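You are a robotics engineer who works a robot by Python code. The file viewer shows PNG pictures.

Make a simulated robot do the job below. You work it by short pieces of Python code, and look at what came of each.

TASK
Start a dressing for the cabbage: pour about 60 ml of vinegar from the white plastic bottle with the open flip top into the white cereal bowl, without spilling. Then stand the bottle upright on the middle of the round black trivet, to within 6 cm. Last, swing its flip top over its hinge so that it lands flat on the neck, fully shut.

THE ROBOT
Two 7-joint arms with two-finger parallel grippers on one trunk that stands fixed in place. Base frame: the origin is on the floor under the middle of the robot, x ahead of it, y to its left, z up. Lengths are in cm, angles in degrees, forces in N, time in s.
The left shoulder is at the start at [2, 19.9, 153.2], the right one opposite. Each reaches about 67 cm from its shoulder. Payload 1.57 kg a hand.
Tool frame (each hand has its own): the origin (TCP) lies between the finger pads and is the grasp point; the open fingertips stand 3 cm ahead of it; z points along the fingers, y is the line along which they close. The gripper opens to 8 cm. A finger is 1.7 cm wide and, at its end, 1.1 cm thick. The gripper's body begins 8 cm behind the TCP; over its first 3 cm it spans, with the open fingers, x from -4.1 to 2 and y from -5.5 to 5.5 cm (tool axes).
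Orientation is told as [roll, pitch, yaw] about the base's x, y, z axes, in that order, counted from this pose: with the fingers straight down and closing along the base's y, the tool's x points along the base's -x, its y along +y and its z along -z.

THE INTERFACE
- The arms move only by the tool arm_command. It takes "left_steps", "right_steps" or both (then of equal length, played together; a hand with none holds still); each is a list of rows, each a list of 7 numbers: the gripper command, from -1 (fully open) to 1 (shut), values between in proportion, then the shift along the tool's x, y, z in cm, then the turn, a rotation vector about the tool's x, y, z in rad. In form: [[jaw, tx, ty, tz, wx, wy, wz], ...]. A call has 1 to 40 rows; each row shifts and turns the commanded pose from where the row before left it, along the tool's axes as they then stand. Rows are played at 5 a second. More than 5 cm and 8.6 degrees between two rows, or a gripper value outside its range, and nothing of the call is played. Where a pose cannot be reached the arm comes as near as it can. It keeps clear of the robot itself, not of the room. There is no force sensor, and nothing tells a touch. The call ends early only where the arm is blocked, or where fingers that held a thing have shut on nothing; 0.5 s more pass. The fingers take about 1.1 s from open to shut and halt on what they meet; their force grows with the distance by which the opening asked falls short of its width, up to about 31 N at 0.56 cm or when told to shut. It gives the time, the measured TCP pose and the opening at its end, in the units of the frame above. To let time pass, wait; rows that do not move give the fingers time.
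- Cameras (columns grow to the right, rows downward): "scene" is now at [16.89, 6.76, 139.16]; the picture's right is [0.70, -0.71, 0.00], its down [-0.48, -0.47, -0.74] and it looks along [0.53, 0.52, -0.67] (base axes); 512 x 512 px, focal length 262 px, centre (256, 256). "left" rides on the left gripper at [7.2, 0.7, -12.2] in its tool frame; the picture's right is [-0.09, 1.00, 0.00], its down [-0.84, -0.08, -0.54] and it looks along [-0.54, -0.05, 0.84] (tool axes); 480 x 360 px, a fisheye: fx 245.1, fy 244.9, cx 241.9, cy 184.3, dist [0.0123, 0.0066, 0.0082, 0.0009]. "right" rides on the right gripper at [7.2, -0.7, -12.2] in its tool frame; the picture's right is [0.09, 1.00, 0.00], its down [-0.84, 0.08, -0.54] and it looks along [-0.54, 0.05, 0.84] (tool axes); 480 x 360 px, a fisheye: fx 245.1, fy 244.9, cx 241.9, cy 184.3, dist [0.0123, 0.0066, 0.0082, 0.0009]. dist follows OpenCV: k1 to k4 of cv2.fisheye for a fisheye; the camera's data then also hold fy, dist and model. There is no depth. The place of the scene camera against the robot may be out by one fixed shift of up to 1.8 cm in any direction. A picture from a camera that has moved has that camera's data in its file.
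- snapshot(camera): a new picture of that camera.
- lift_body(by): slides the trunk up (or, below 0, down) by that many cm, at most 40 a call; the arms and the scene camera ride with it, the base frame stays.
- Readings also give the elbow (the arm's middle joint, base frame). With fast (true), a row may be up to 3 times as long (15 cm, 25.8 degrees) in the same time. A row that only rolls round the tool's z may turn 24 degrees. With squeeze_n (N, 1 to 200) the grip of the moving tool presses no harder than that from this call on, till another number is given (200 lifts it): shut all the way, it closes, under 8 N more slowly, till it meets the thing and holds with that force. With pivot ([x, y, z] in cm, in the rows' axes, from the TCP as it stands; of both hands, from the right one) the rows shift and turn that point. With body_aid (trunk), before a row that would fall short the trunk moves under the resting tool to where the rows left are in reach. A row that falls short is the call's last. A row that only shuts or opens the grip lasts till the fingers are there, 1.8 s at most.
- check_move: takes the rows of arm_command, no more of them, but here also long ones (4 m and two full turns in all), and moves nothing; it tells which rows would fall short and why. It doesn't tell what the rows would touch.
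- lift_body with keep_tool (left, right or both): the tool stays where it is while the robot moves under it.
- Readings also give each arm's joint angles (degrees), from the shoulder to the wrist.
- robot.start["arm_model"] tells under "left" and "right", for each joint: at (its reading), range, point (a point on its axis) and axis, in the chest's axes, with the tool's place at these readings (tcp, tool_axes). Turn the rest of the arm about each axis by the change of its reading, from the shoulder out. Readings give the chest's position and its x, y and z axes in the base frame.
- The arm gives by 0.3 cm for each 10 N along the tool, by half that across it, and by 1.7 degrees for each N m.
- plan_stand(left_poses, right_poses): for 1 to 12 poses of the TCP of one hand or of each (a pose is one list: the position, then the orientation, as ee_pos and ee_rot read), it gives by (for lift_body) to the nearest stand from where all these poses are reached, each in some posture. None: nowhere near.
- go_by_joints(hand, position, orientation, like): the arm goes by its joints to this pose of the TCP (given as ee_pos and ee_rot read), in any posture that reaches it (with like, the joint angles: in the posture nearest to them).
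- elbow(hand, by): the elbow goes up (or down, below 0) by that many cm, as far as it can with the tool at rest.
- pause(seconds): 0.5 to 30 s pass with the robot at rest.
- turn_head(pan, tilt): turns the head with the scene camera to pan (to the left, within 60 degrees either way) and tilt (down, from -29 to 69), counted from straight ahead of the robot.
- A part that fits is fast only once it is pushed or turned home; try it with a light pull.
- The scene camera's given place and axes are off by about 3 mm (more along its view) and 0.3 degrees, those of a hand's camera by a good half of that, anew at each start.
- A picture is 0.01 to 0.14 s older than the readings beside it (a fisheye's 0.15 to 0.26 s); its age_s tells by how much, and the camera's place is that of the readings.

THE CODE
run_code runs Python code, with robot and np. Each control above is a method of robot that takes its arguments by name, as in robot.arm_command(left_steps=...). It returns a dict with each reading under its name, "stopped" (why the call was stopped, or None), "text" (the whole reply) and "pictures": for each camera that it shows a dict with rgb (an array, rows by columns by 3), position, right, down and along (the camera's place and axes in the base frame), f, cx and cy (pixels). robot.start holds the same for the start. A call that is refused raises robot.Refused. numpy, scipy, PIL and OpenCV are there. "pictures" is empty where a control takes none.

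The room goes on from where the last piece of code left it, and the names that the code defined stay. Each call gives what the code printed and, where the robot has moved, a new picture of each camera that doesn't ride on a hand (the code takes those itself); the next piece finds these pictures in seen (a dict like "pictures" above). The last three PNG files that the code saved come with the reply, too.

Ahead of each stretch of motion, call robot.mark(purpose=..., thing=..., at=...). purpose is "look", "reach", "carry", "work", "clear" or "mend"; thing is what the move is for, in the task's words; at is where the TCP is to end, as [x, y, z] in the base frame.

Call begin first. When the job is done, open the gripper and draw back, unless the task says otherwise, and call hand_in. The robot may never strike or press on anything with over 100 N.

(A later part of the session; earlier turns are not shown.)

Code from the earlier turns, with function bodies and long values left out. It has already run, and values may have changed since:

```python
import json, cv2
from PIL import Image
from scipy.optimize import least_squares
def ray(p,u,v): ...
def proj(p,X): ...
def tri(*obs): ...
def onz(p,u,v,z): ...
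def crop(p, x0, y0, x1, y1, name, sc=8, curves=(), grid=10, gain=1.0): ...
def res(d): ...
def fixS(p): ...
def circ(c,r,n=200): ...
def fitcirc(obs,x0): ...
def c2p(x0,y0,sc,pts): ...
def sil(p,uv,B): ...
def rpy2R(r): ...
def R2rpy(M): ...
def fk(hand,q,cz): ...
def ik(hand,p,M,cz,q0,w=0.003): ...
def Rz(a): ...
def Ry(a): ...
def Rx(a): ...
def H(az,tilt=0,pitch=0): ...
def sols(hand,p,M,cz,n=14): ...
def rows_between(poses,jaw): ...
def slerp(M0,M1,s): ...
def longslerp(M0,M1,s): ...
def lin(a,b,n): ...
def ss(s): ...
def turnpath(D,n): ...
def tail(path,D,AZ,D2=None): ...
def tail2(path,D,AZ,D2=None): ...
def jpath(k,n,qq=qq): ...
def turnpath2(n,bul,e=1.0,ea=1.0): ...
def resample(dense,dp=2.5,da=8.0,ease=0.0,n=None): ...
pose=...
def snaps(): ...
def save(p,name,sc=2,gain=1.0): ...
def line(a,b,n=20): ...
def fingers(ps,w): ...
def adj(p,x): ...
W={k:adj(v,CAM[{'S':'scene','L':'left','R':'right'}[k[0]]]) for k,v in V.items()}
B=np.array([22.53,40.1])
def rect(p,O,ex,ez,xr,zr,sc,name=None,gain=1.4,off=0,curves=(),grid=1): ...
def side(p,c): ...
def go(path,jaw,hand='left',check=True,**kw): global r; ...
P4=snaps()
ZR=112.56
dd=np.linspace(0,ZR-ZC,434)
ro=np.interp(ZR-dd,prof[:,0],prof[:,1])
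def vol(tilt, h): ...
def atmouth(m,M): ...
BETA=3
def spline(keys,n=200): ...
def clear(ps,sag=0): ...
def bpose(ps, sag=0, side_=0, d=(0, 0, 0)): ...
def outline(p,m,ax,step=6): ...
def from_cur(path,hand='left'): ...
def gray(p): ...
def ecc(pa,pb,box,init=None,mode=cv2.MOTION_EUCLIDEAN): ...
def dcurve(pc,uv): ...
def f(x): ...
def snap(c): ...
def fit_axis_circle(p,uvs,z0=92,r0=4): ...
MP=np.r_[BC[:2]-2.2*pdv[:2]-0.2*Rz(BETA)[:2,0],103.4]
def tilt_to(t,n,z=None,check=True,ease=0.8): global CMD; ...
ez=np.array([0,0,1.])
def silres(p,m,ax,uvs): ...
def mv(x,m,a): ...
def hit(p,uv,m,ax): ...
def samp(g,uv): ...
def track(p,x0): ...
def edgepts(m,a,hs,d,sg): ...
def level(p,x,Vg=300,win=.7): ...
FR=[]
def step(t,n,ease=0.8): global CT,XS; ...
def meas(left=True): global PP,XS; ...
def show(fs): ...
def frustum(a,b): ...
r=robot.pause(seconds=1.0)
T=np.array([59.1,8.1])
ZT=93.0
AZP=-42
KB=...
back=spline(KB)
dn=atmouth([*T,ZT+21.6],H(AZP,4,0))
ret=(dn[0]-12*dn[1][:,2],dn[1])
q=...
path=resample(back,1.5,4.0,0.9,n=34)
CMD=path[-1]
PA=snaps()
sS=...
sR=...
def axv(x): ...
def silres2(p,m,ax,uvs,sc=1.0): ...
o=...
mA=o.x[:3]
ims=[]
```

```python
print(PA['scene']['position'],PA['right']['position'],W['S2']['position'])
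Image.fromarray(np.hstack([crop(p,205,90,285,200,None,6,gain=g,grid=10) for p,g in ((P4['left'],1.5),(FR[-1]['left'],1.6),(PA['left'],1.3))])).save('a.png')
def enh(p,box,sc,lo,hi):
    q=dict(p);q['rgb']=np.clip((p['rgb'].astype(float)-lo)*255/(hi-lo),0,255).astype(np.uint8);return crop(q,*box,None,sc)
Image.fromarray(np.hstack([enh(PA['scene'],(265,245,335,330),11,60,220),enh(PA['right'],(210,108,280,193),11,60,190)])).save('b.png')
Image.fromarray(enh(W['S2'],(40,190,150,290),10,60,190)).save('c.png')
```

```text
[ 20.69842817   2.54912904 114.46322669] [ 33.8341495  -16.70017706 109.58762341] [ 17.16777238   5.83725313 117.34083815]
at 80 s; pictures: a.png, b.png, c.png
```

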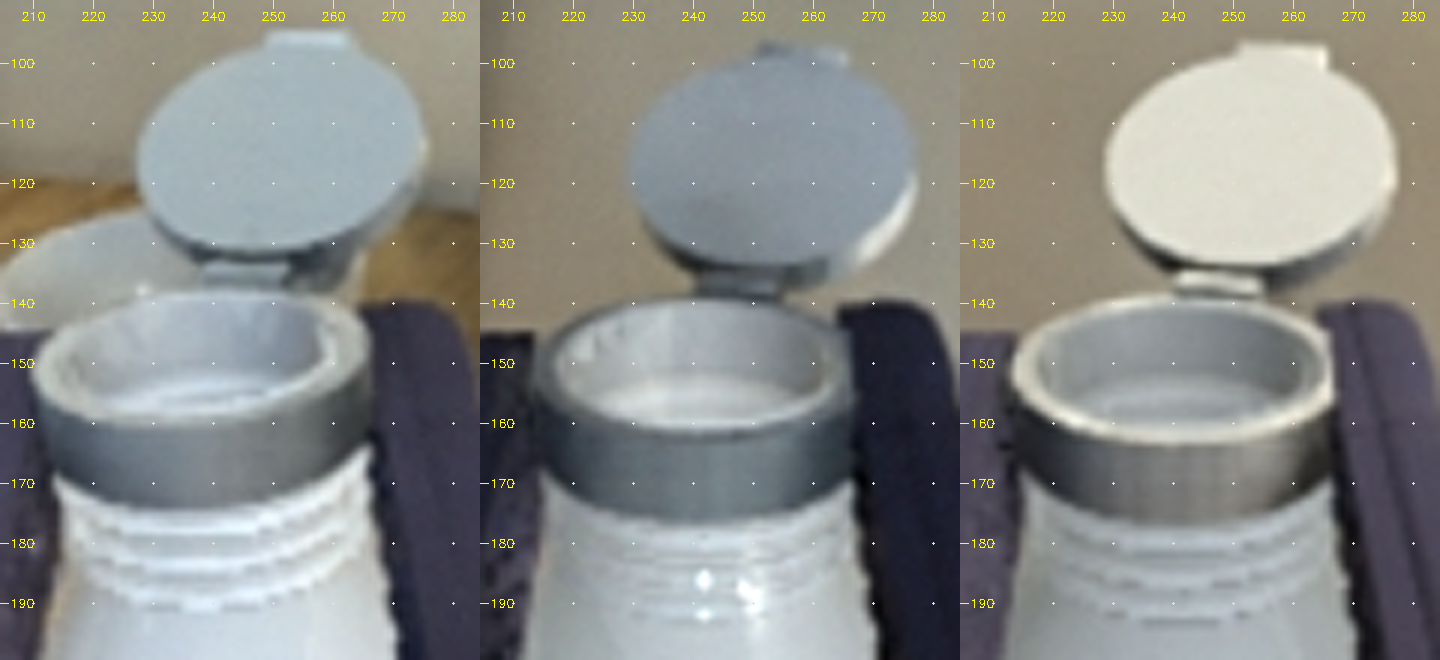

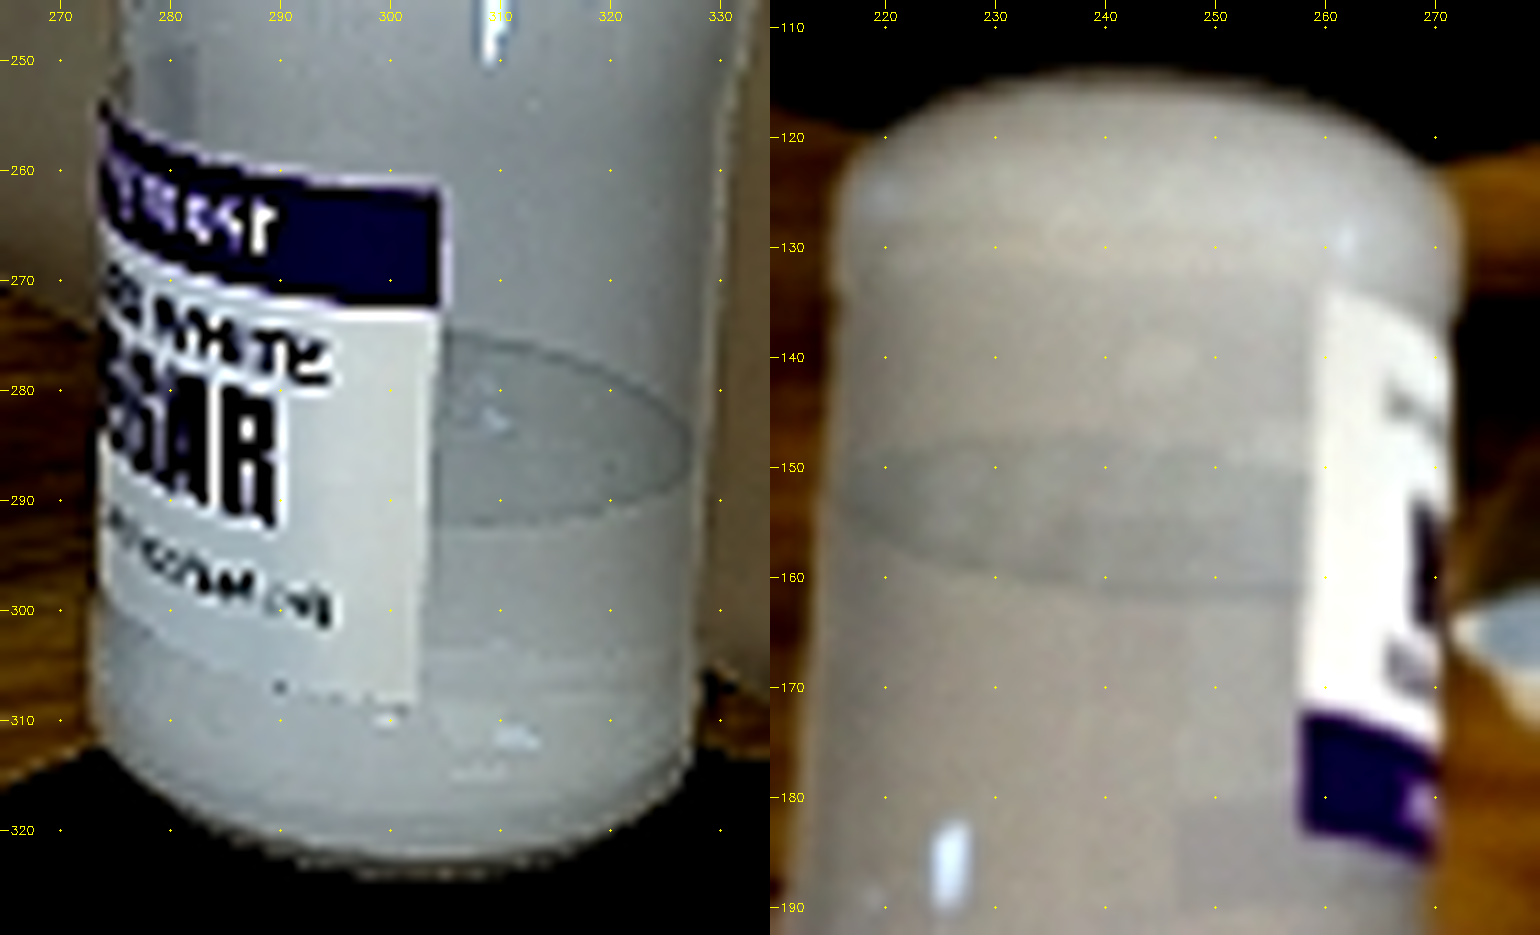

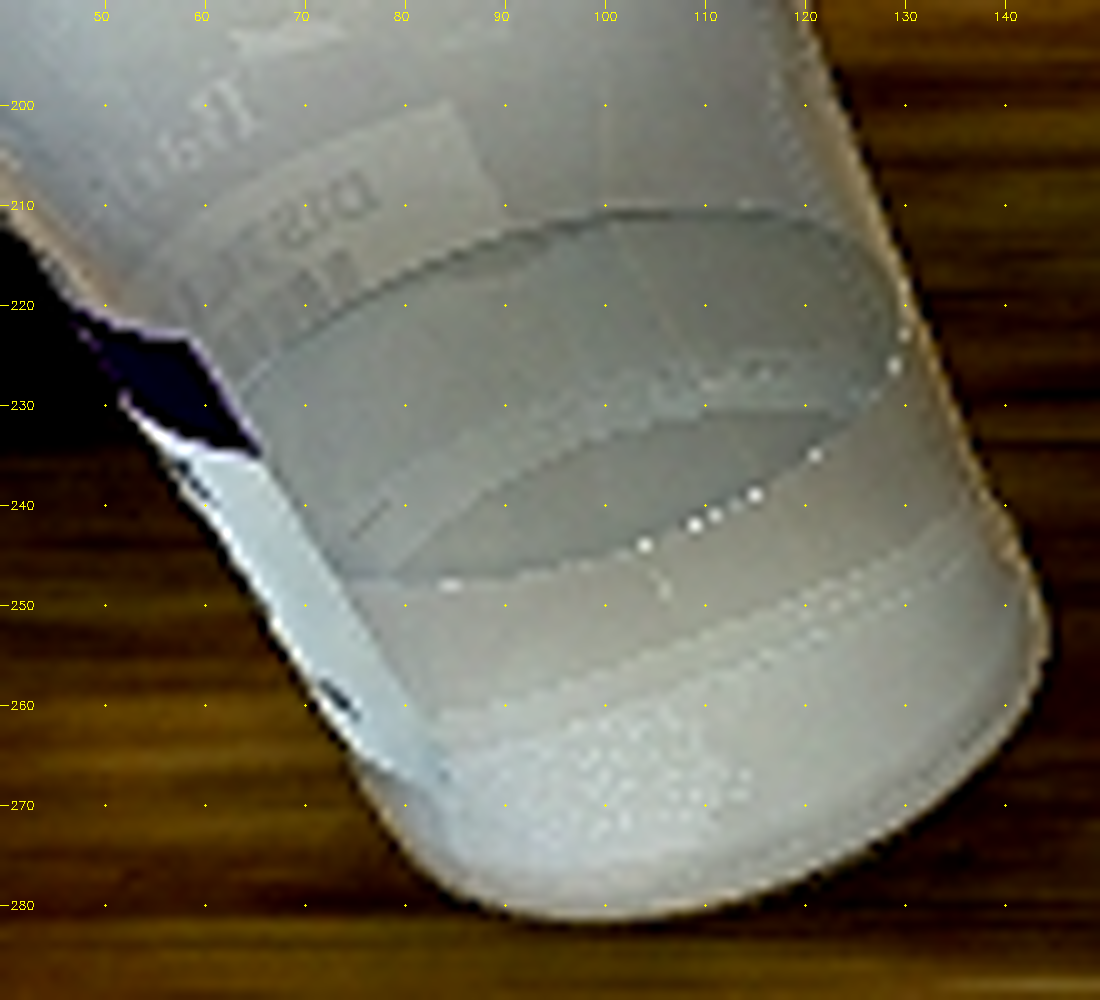

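```python
Mp=H(AZP,4.6,0);pT=atmouth([*T,0],Mp)[0]
def down_to(z,n):
    global CMD
    tgt=(np.r_[pT[:2],z],Mp);go(resample([CMD,tgt],1,1,0.9,n=n),1);CMD=tgt
down_to(113.75,8)
PB=snaps();rB=r
crop(PB['scene'],245,160,380,380,'a.png',5,gain=1.6)
crop(PB['right'],180,50,320,270,'b.png',5,gain=1.6)
Image.fromarray(np.hstack([crop(p,205,90,285,200,None,6,gain=g,grid=10) for p,g in ((PA['left'],1.3),(PB['left'],1.3))])).save('c.png')
```

```text
t 82.0 stop None [ 58.3    8.99 113.77] err [0.15 0.15 0.02] [0.3  0.12 0.1 ] w 3.18 [69.8, 33.9, -76.5, 63.5, 7.4, 14.5, -109.3] [22.32, 31.31, 116.6] [-0.12, 0.0, 123.35]
at 82 s; pictures: scene, a.png, b.png, c.png
```

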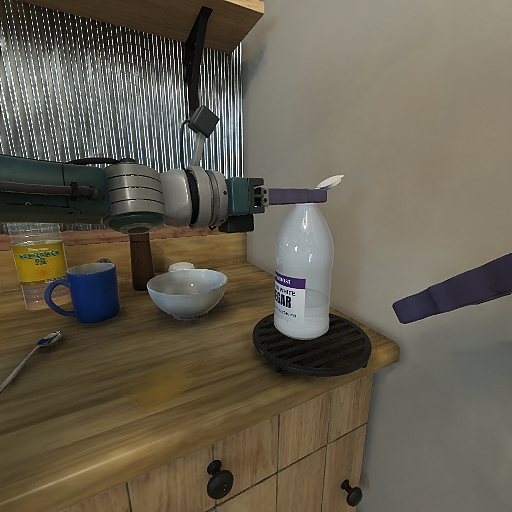

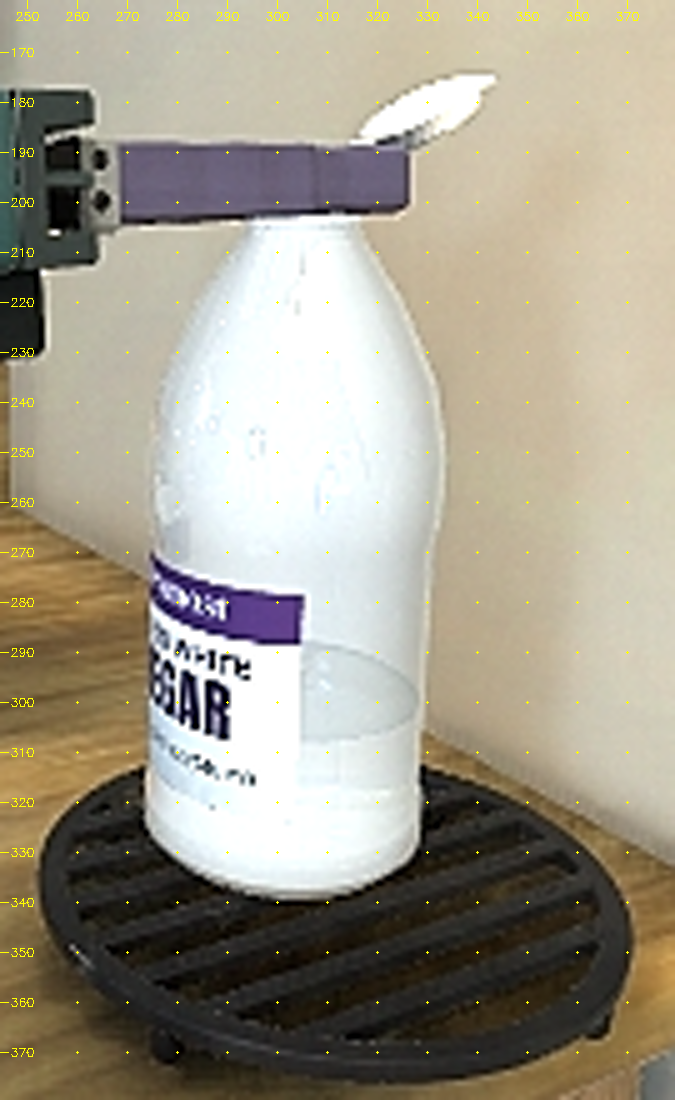

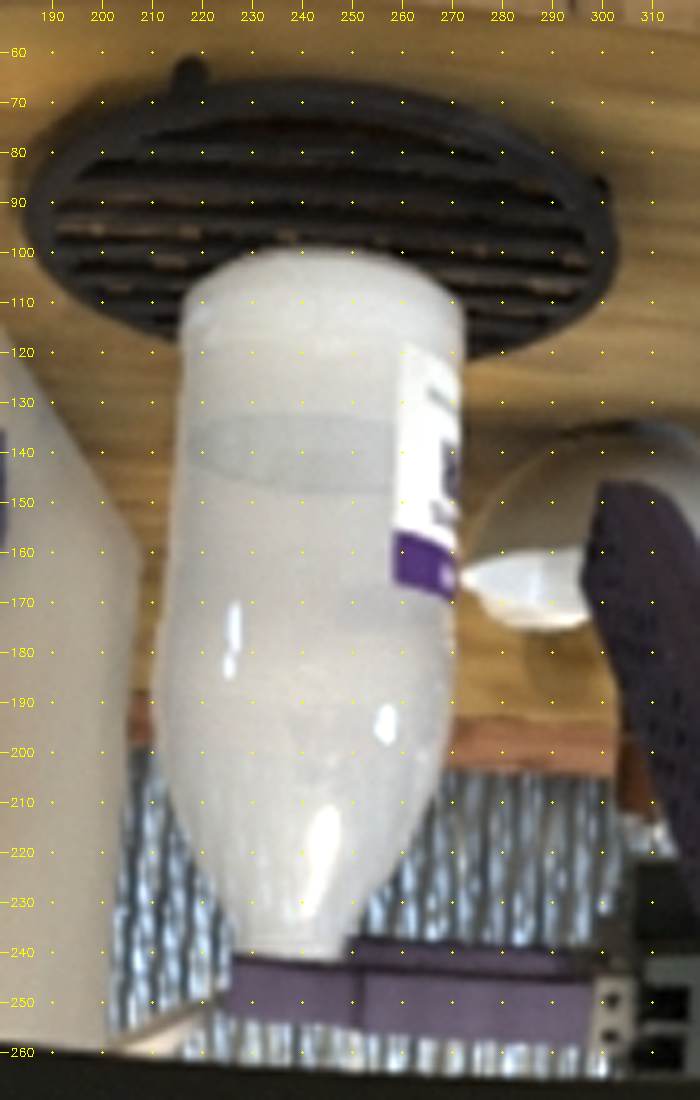

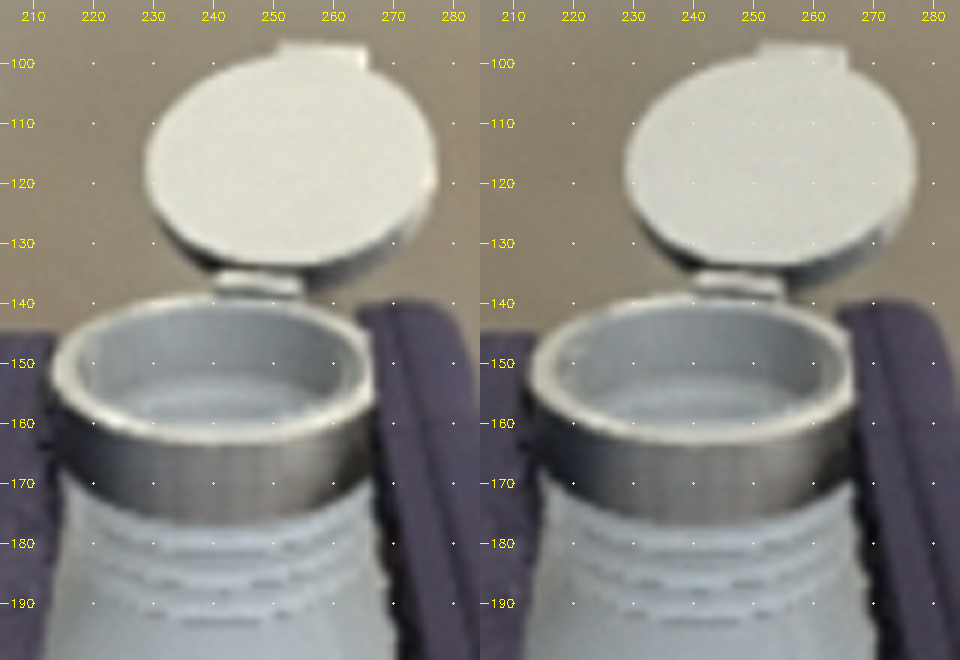

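```python
down_to(113.42,3)
PC=snaps()
def shift(a,b,box): return (ecc(a,b,box,mode=cv2.MOTION_TRANSLATION)[1][:,2]-box[:2]).round(2)
def report(a,b):
    print('label',shift(a['scene'],b['scene'],(277,272,308,316)),'finger',shift(a['scene'],b['scene'],(254,183,290,208)),'wrist',shift(a['scene'],b['scene'],(115,170,160,215)),'trivet',shift(a['scene'],b['scene'],(290,345,375,380)),'neck in hand',shift(a['left'],b['left'],(222,100,262,180)))
report(PB,PC)
```

```text
t 83.4 stop None [ 58.29   8.96 113.49] err [0.14 0.12 0.07] [0.49 0.16 0.1 ] w 3.18 [69.3, 33.6, -76.1, 63.0, 7.3, 14.9, -109.7] [21.99, 31.06, 116.22] [-0.11, 0.0, 123.36]
label [-0.09  1.79] finger [-0.09  2.44] wrist [0.31 3.04] trivet [0.01 0.12] neck in hand [-0.04 -0.01]
at 83 s; pictures: scene
```

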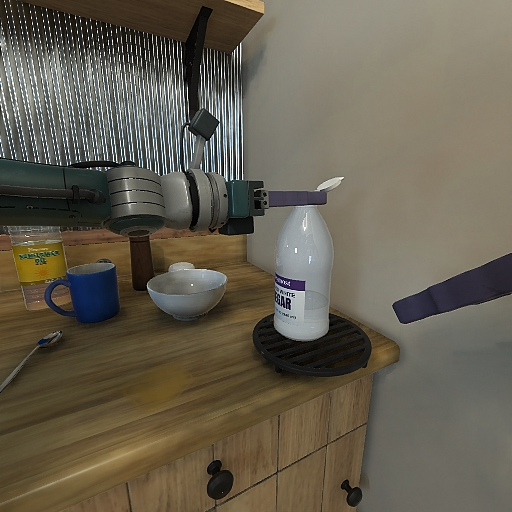

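```python
down_to(113.2,2)
PD=snaps();report(PC,PD);print('mug',shift(PC['scene'],PD['scene'],(40,258,125,330)))
```

```text
t 84.0 stop None [ 58.33   8.99 113.47] err [0.18 0.15 0.27] [0.29 0.34 0.01] w 3.13 [68.9, 33.6, -75.7, 62.9, 7.3, 15.1, -109.9] [22.39, 30.97, 116.16] [0.12, 0.03, 123.33]
label [-0.11  0.41] finger [-0.24  0.53] wrist [-0.16  1.09] trivet [0.05 0.6 ] neck in hand [-0.03 -0.01]
mug [-0.21  0.3 ]
at 84 s; pictures: scene
```

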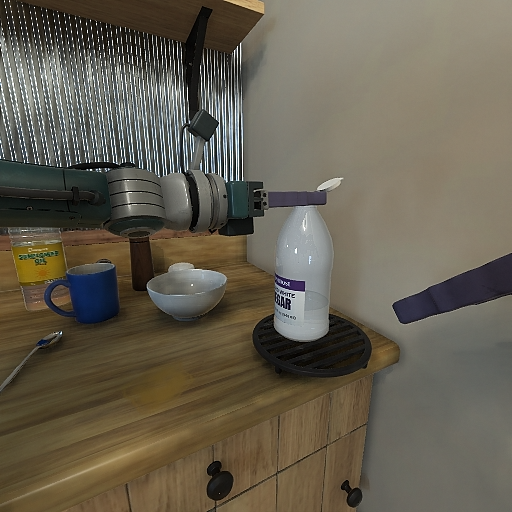

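```python
p1=(CMD[0]+[0,0,0.35],Mp); p2=(p1[0]-12*Mp[:,2]+[0,0,1.0],H(AZP,4.6,0))
robot.mark(purpose='clear',thing='white plastic bottle',at=p2[0].tolist())
path=[CMD]+lin(CMD,p1,6)+resample([p1,p2],2,5,0.9,n=10)[1:]
jaw=[0.15,0.0,-0.2,-0.45,-0.7,-1]+[-1]*10
go(path,jaw);CMD=p2
PE=snaps();rE=r
crop(PE['scene'],245,160,380,380,'a.png',5,gain=1.3)
crop(PE['right'],180,50,320,270,'b.png',5,gain=1.6)
save(PE['left'],'c.png',2,1.3)
```

```text
t 88.9 stop None [ 49.28  17.08 114.5 ] err [ 0.05  0.21 -0.05] [0.28 0.38 0.12] w 7.99 [55.1, 62.6, -64.9, 96.0, 8.8, 12.2, -110.6] [13.48, 39.97, 116.83] [0.08, 0.03, 123.31]
at 89 s; pictures: scene, a.png, b.png, c.png
```

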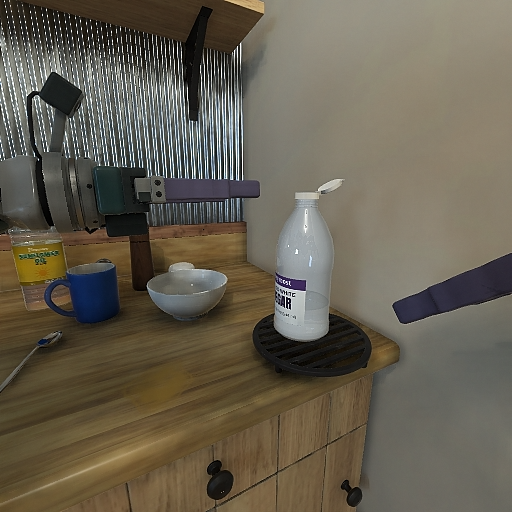

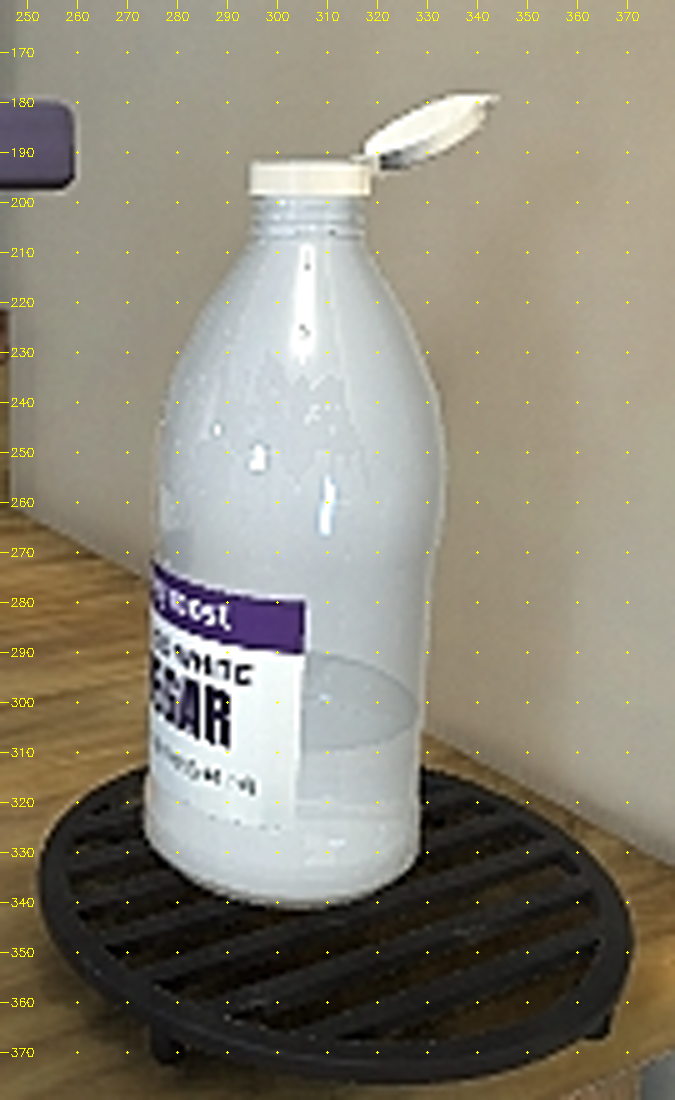

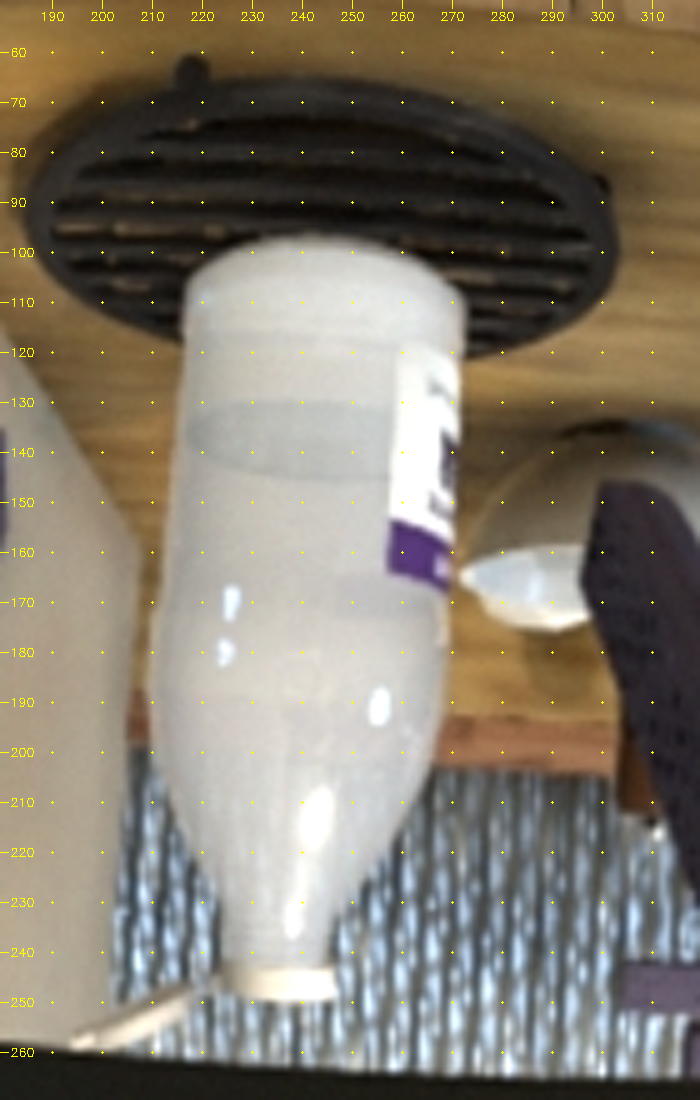

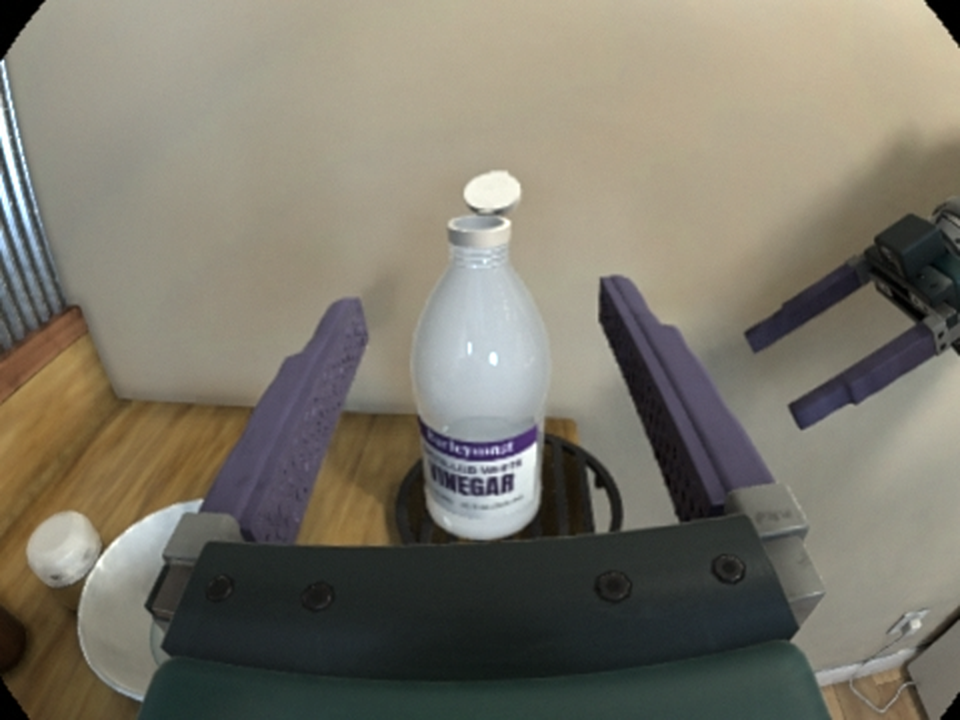

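```python
Image.fromarray(np.hstack([crop(PE['left'],212,78,272,140,None,10,gain=1.1),crop(PE['scene'],288,165,350,227,None,10,gain=1.1)])).save('a.png')
crop(PE['right'],185,225,255,270,'b.png',12,gain=1.2)
nk=tri((PE['left'],239.2,111.2),(PE['scene'],306.6,191.6),(PE['right'],235,248.7));print(nk)
tb=tri((PE['left'],250,85.3),(PE['scene'],343,179),(PE['right'],194,258));print(tb)
print(np.degrees(np.arctan2(*(tb[0]-nk[0])[1::-1])),np.linalg.norm((tb[0]-nk[0])[:2]))
print(tri((PE['left'],239.2,111.2),(PD['left'],240,150.5)))
crop(PE['scene'],380,240,512,340,'c.png',6,curves=[fingers(pose(r,'right'),8)],gain=1.5);
```

```text
(array([ 59.78,   7.73, 114.45]), [0.28, 0.24, 0.28])
(array([ 63.11,   2.92, 116.29]), [0.22, 0.27, 0.24])
-55.30484646876605 5.850213671311502
(array([ 59.2 ,   8.44, 114.48]), [0.03, 0.03])
at 89 s; pictures: a.png, b.png, c.png
```

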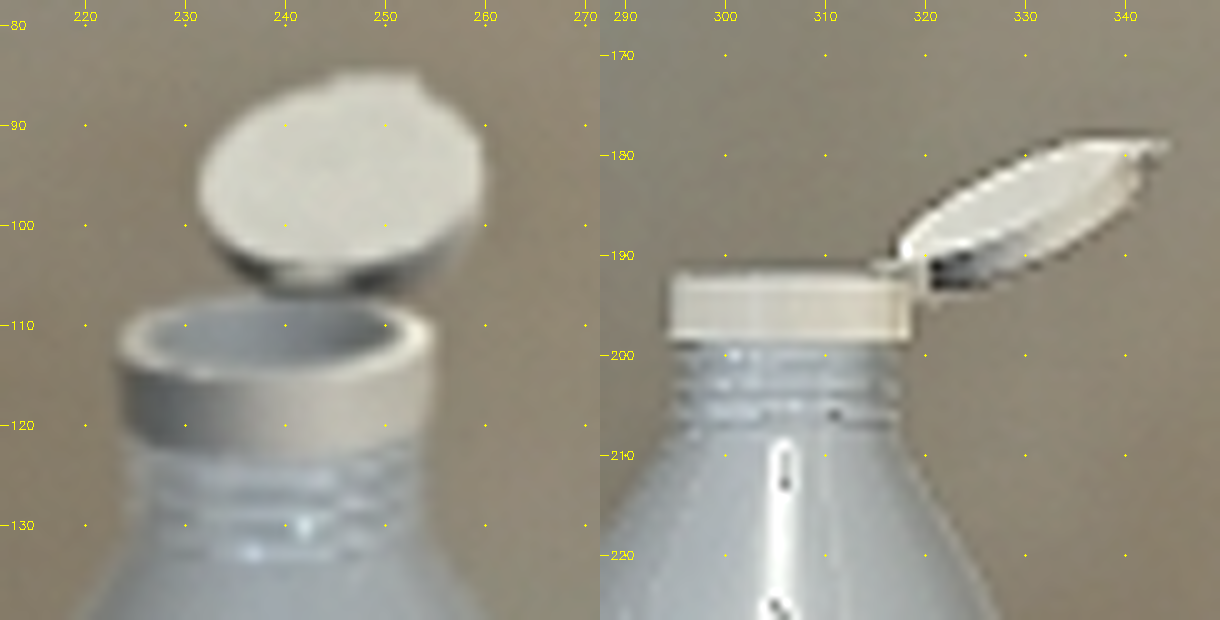

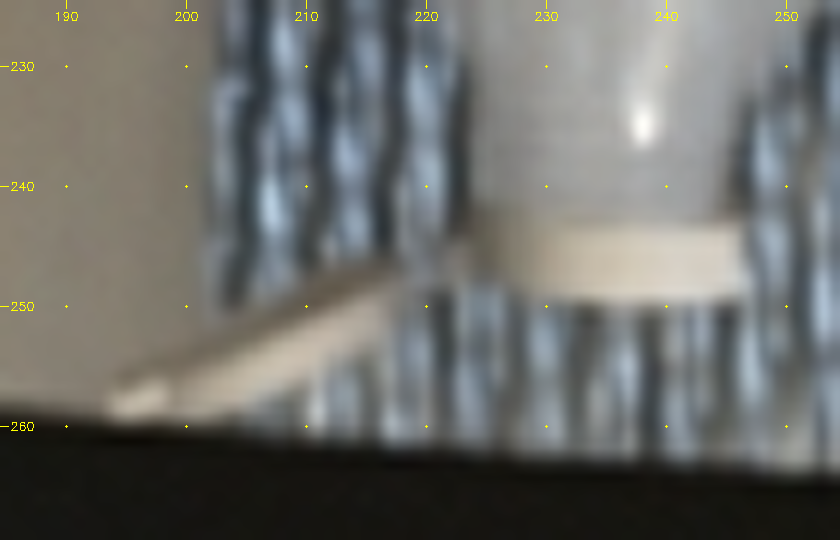

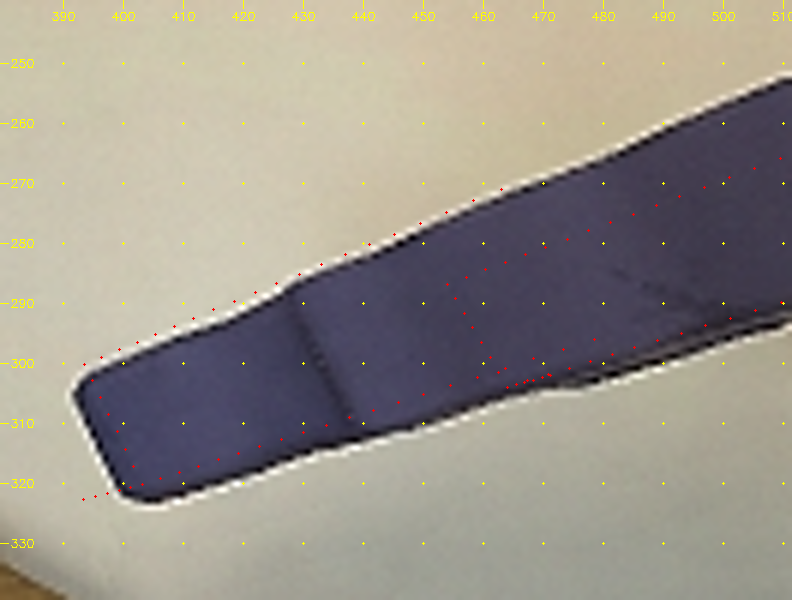

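```python
N=np.array([59.65,7.85,114.45]);LA=-56
es=Rz(LA)[:,0];eh=Rz(LA+90)[:,0];MR=rpy2R([0,-87,LA+90])
def lidpose(s,z,over=0.7): return (N+s*es+z*ez+over*eh-3*MR[:,2],MR)
tgt=lidpose(5.3,-1.3);c=pose(r,'right')
ctrl=tgt[0]-8*eh
dense=[((1-s)**2*c[0]+2*s*(1-s)*ctrl+s*s*tgt[0],slerp(c[1],MR,min(1,s*1.15))) for s in np.linspace(0,1,100)]
path=resample(dense,2.0,5,0.9);print(len(path),tgt[0])
robot.mark(purpose='reach',thing='flip top',at=tgt[0].tolist())
go(path,np.clip(np.linspace(-1,2,len(path))[1:],-1,1),'right');CR=tgt
PF=snaps();rF=r
def showlid(P):
    Image.fromarray(np.hstack([crop(P['left'],200,50,300,140,None,7,gain=1.15),crop(P['scene'],280,135,380,225,None,7,gain=1.15)])).save('a.png')
    Image.fromarray(np.clip(P['right']['rgb'][::-1,::-1]*1.2,0,255).astype(np.uint8)).resize((1200,900),Image.LANCZOS).save('b.png')
showlid(PF)
crop(PF['right'],190,100,360,220,'c.png',6,curves=[circ(N,1.7,40),fingers(pose(r,'right'),0)],gain=1.4);
```

```text
16 [ 60.71034447   2.17225625 113.30700787]
t 92.4 stop None [ 60.9    2.33 113.39] err [0.19 0.16 0.08] [-0.19  0.19 -0.21] w 0.0 [67.4, 8.9, -65.1, 52.2, 23.4, -6.2, 36.1] [24.71, -21.19, 115.24] [0.08, 0.03, 123.31]
at 92 s; pictures: scene, a.png, b.png, c.png
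```

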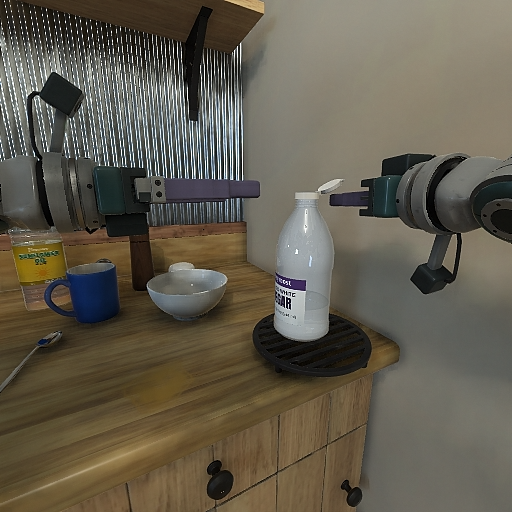

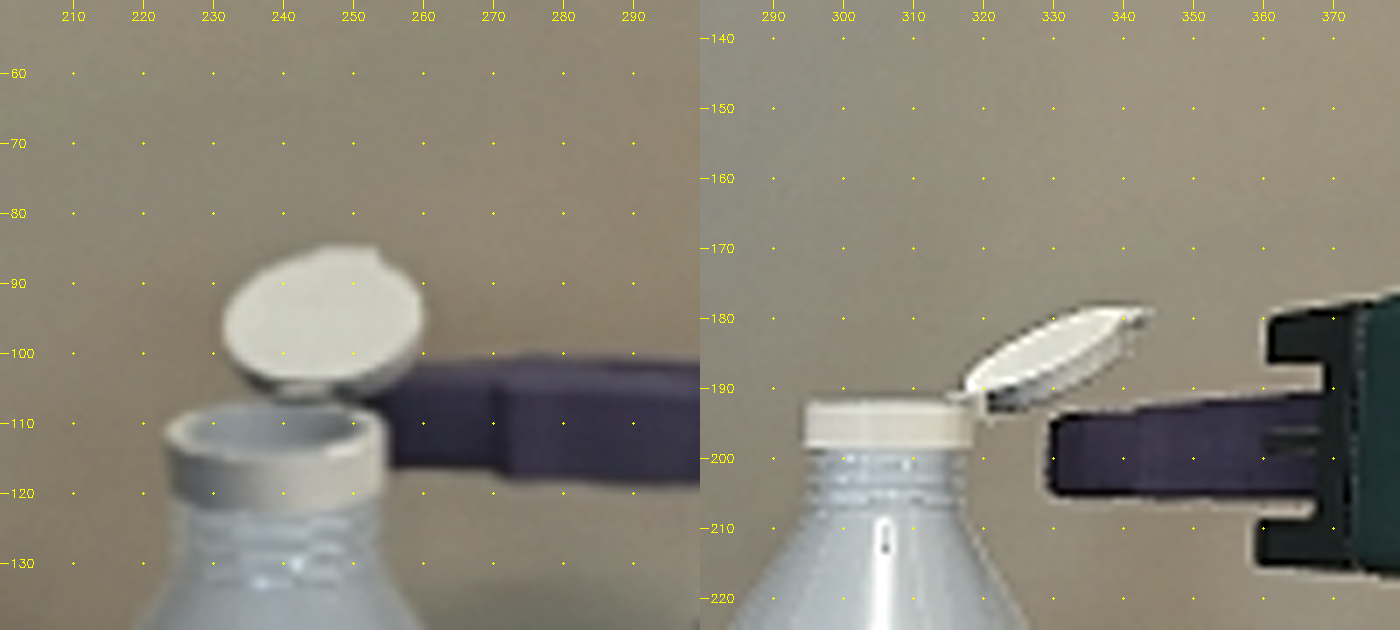

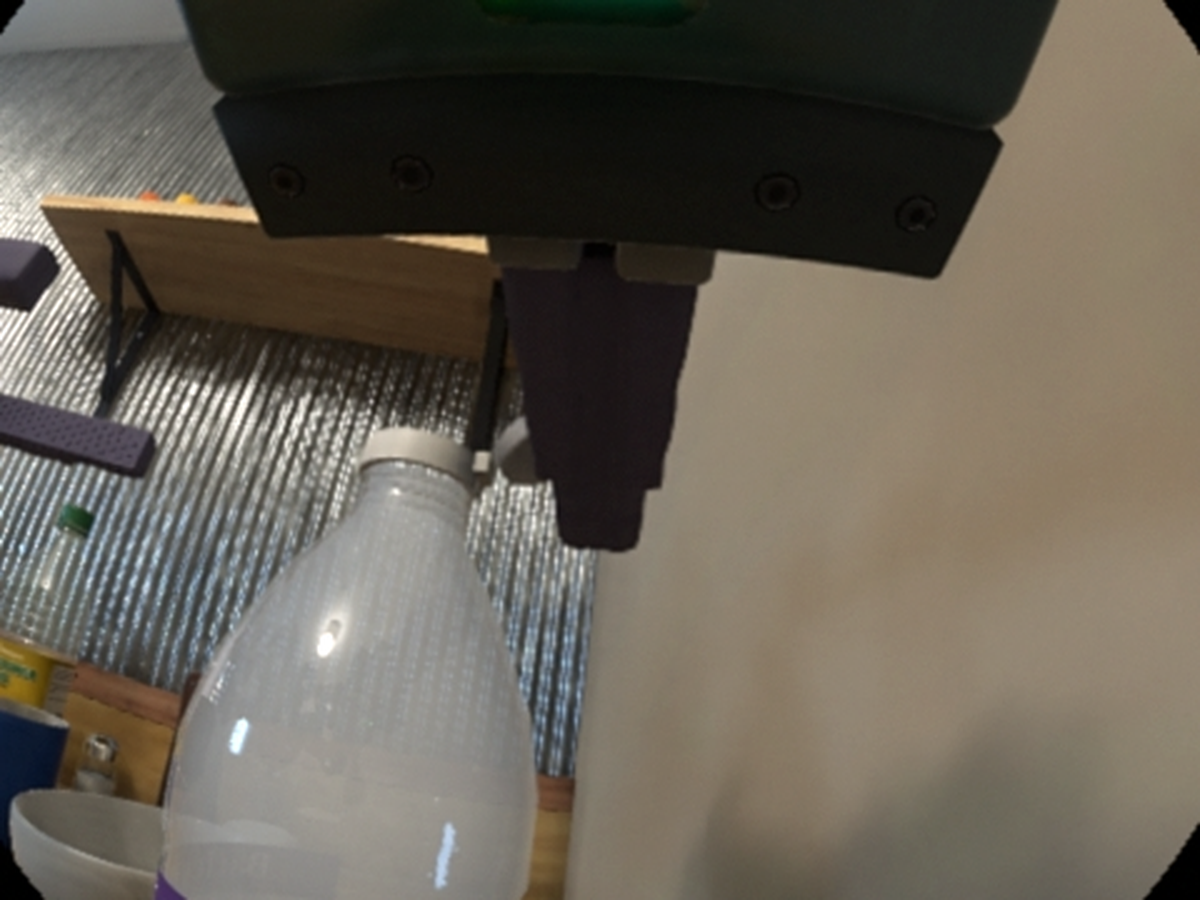

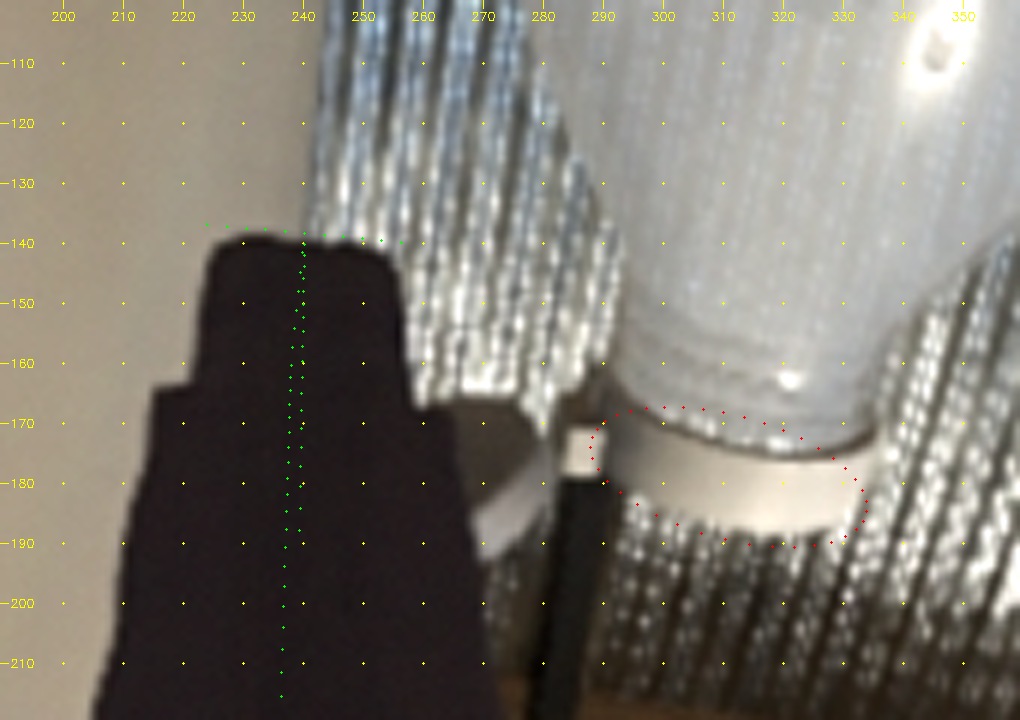

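```python
pR,MRr=pose(r,'right')
def onplane(p,uv,P0_,n):
    o_,d_=ray(p,*uv);return o_+d_*((P0_-o_)@n)/(d_@n)
for uv in [(240,139.3),(218,164),(262,167),(224,145),(256,147),(215,166),(265,170)]:
    X=onplane(PF['right'],uv,pR+0.85*MRr[:,0],MRr[:,0]);print(uv,(MRr.T@(X-pR)).round(2))
A=np.array([es,eh,ez])
print('left cam: step',(A@(onplane(PF['left'],(271.5,110),N+4.0*es,es)-N)).round(2),'lid centre',(A@(onplane(PF['left'],(245.7,95),N+3.6*es,es)-N)).round(2),'neck',(A@(onplane(PF['left'],(239,111.2),N,es)-N)).round(2))
print('right cam: neck',(A@(onz(PF['right'],313,177.2,N[2])-N)).round(2),'hinge',(A@(onz(PF['right'],286.5,175,N[2])-N)).round(2))
print('tip by reading',(A@(pR+3*MRr[:,2]-N)).round(2))
print('scene: finger top/bottom',[(A@(onplane(PF['scene'],uv,N+4.2*es,es)-N)).round(2) for uv in [(331,194),(331,205.3)]],'rim',(A@(onplane(PF['scene'],(306.5,191.6),N,eh)-N)).round(2))
```

```text
(240, 139.3) [ 0.85 -0.02  2.83]
(218, 164) [ 0.85 -1.18 -0.87]
(262, 167) [ 0.85  1.22 -0.78]
(224, 145) [ 0.85 -1.02  1.68]
(256, 147) [0.85 1.01 1.8 ]
(215, 166) [ 0.85 -1.32 -1.12]
(265, 170) [ 0.85  1.36 -1.09]
left cam: step [ 4.   -2.86 -0.9 ] lid centre [3.6  0.29 0.9 ] neck [ 0.    0.19 -0.19]
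right cam: neck [-0.19  0.18  0.  ] hinge [1.81 0.13 0.  ]
tip by reading [ 5.27  0.94 -1.23]
scene: finger top/bottom [array([ 4.2 , -0.36, -0.38]), array([ 4.2 , -0.57, -2.  ])] rim [ 0.4   0.   -0.04]
at 92 s; pictures: none, as the robot has not moved
```

```python
HS=np.array([1.75,0.05])
def arc(phi):
    f=np.radians(phi);lc=np.interp(phi,[28,60,100,135,180],[3.3,3.0,3.0,2.7,2.05])
    off=0.55+1.05*abs(np.sin(f))+0.85*np.sqrt(np.cos(f)**2+0.02*np.sin(f)**2)
    return HS+lc*np.array([np.cos(f),np.sin(f)])+off*np.array([np.sin(f),-np.cos(f)])
print([(p,arc(p).round(2)) for p in (24,60,90,120,150,170,180)])
robot.mark(purpose='work',thing='flip top',at=lidpose(*arc(180),0.8)[0].tolist())
dense=[CR]+[lidpose(*arc(p),0.8) for p in np.linspace(24,115,60)]
path=resample(dense,0.6,5,0.7);print(len(path))
go(path,1,'right');CR=path[-1]
PG=snaps();showlid(PG)
print('label',shift(PF['scene'],PG['scene'],(277,272,308,316)),'neck',shift(PF['scene'],PG['scene'],(288,197,322,220)))
```

```text
[(24, array([ 5.48, -0.21])), (60, array([4.89, 1.7 ])), (90, array([3.47, 3.05])), (120, array([1.98, 3.45])), (150, array([0.51, 2.86])), (170, array([-0.14,  1.98])), (180, array([-0.3 ,  1.45]))]
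16
t 95.8 stop None [ 59.07   4.82 118.05] err [-0.01  0.05 -0.  ] [-0.09  0.19 -0.21] w 0.0 [69.1, 8.6, -61.1, 63.3, 20.2, -19.1, 38.2] [24.75, -21.44, 115.95] [0.08, 0.03, 123.31]
label [0.07 0.02] neck [ 0.1  -0.32]
at 96 s; pictures: scene, a.png, b.png
```

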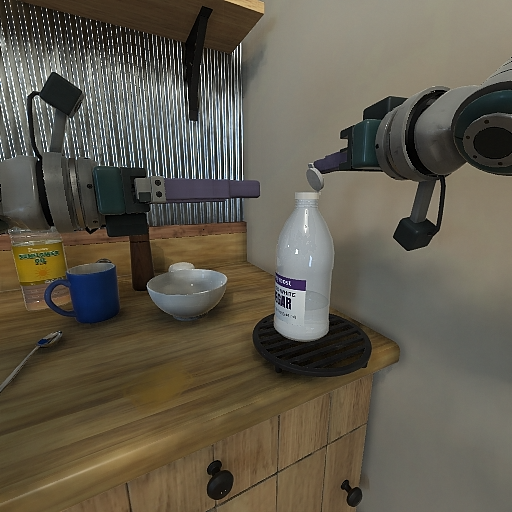

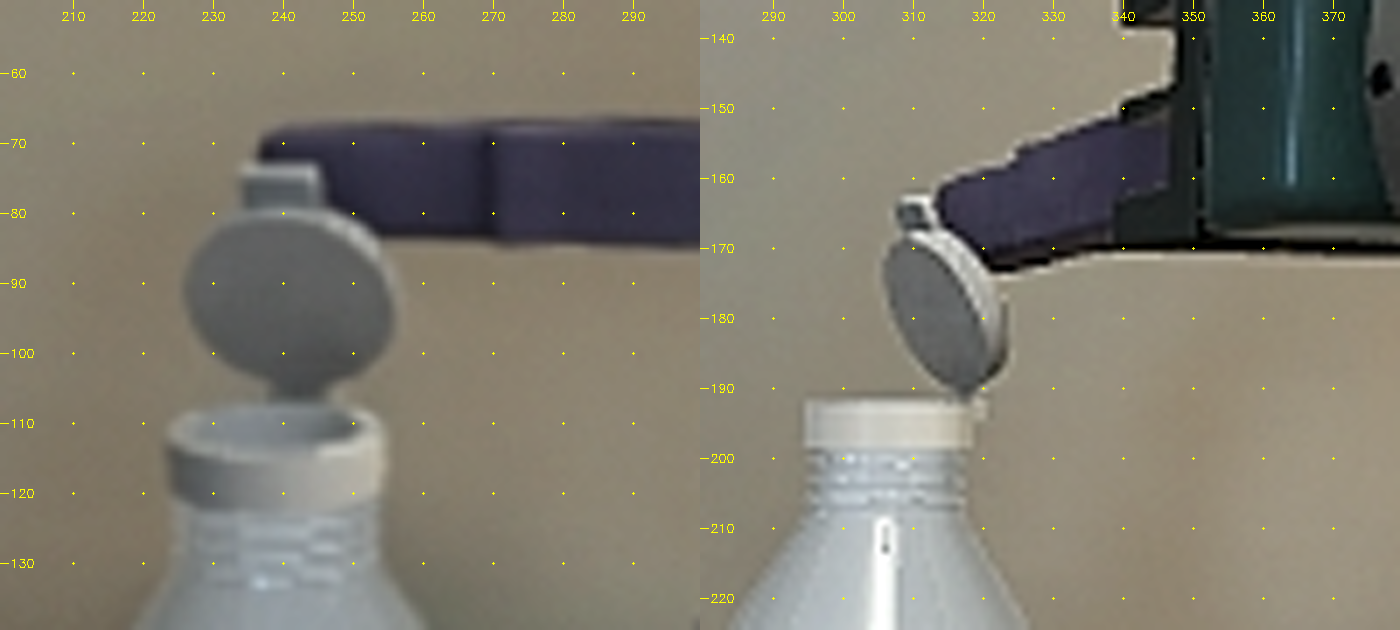

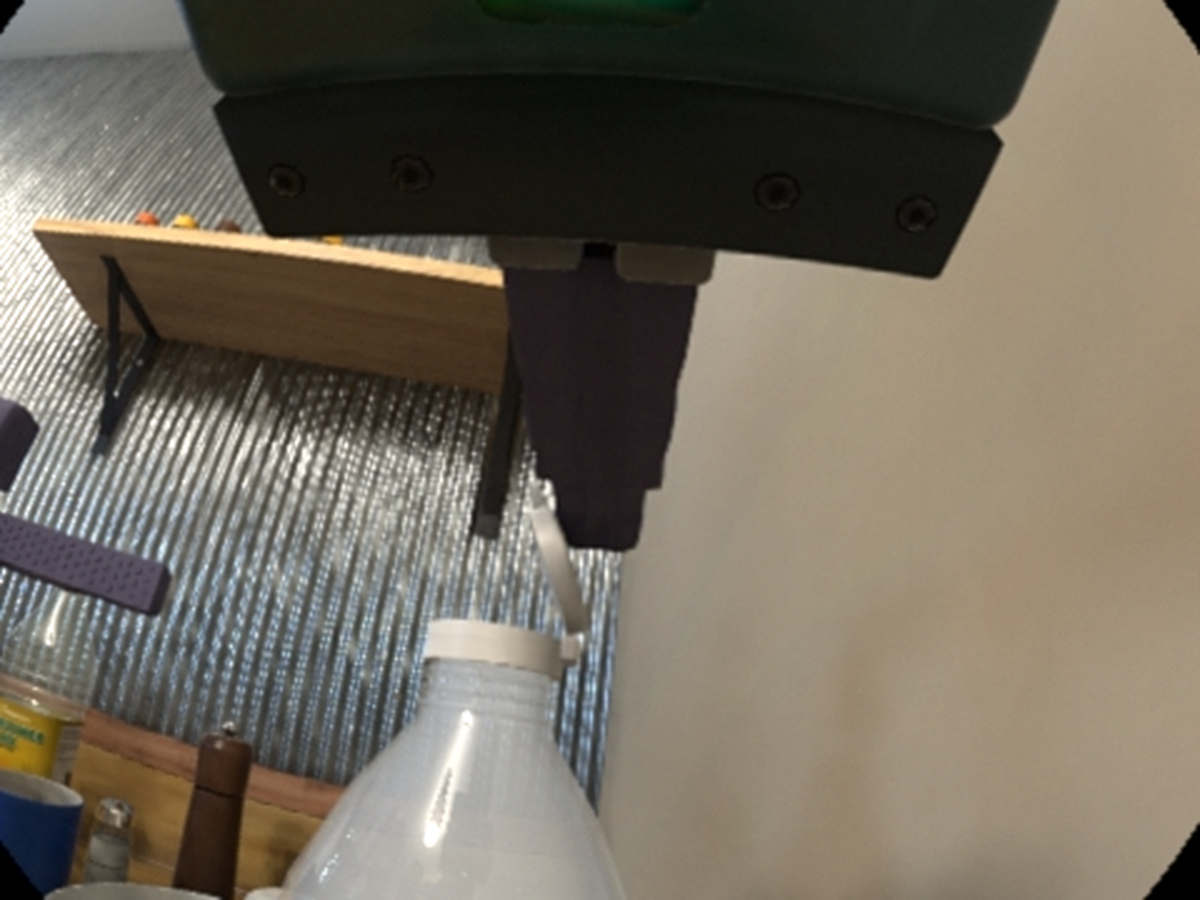

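```python
dense=[lidpose(*arc(p),np.interp(p,[115,150],[0.8,1.15])) for p in np.linspace(115,177,60)]
path=resample(dense,0.5,5,0.8);print(len(path),arc(177))
go(path,1,'right');CR=path[-1]
def showlid2(P):
    Image.fromarray(np.hstack([crop(P['left'],210,80,280,140,None,10,gain=1.25),crop(P['scene'],280,160,350,220,None,10,gain=1.15)])).save('a.png')
    Image.fromarray(crop(P['right'],200,95,285,175,None,11,gain=1.5,grid=0)[::-1,::-1]).save('b.png')
PH=snaps();showlid2(PH)
print('label',shift(PF['scene'],PH['scene'],(277,272,308,316)),'neck',shift(PF['scene'],PH['scene'],(288,197,322,220)))
```

```text
11 [-0.26437789  1.61137538]
t 98.0 stop None [ 57.93   7.04 116.09] err [-0.04  0.   -0.13] [-0.29  0.29 -0.21] w 0.0 [64.1, 4.2, -57.3, 63.1, 12.1, -20.2, 39.1] [24.45, -19.35, 113.91] [0.08, 0.03, 123.31]
label [0.01 0.  ] neck [-0.22  2.63]
at 98 s; pictures: scene, a.png, b.png
```

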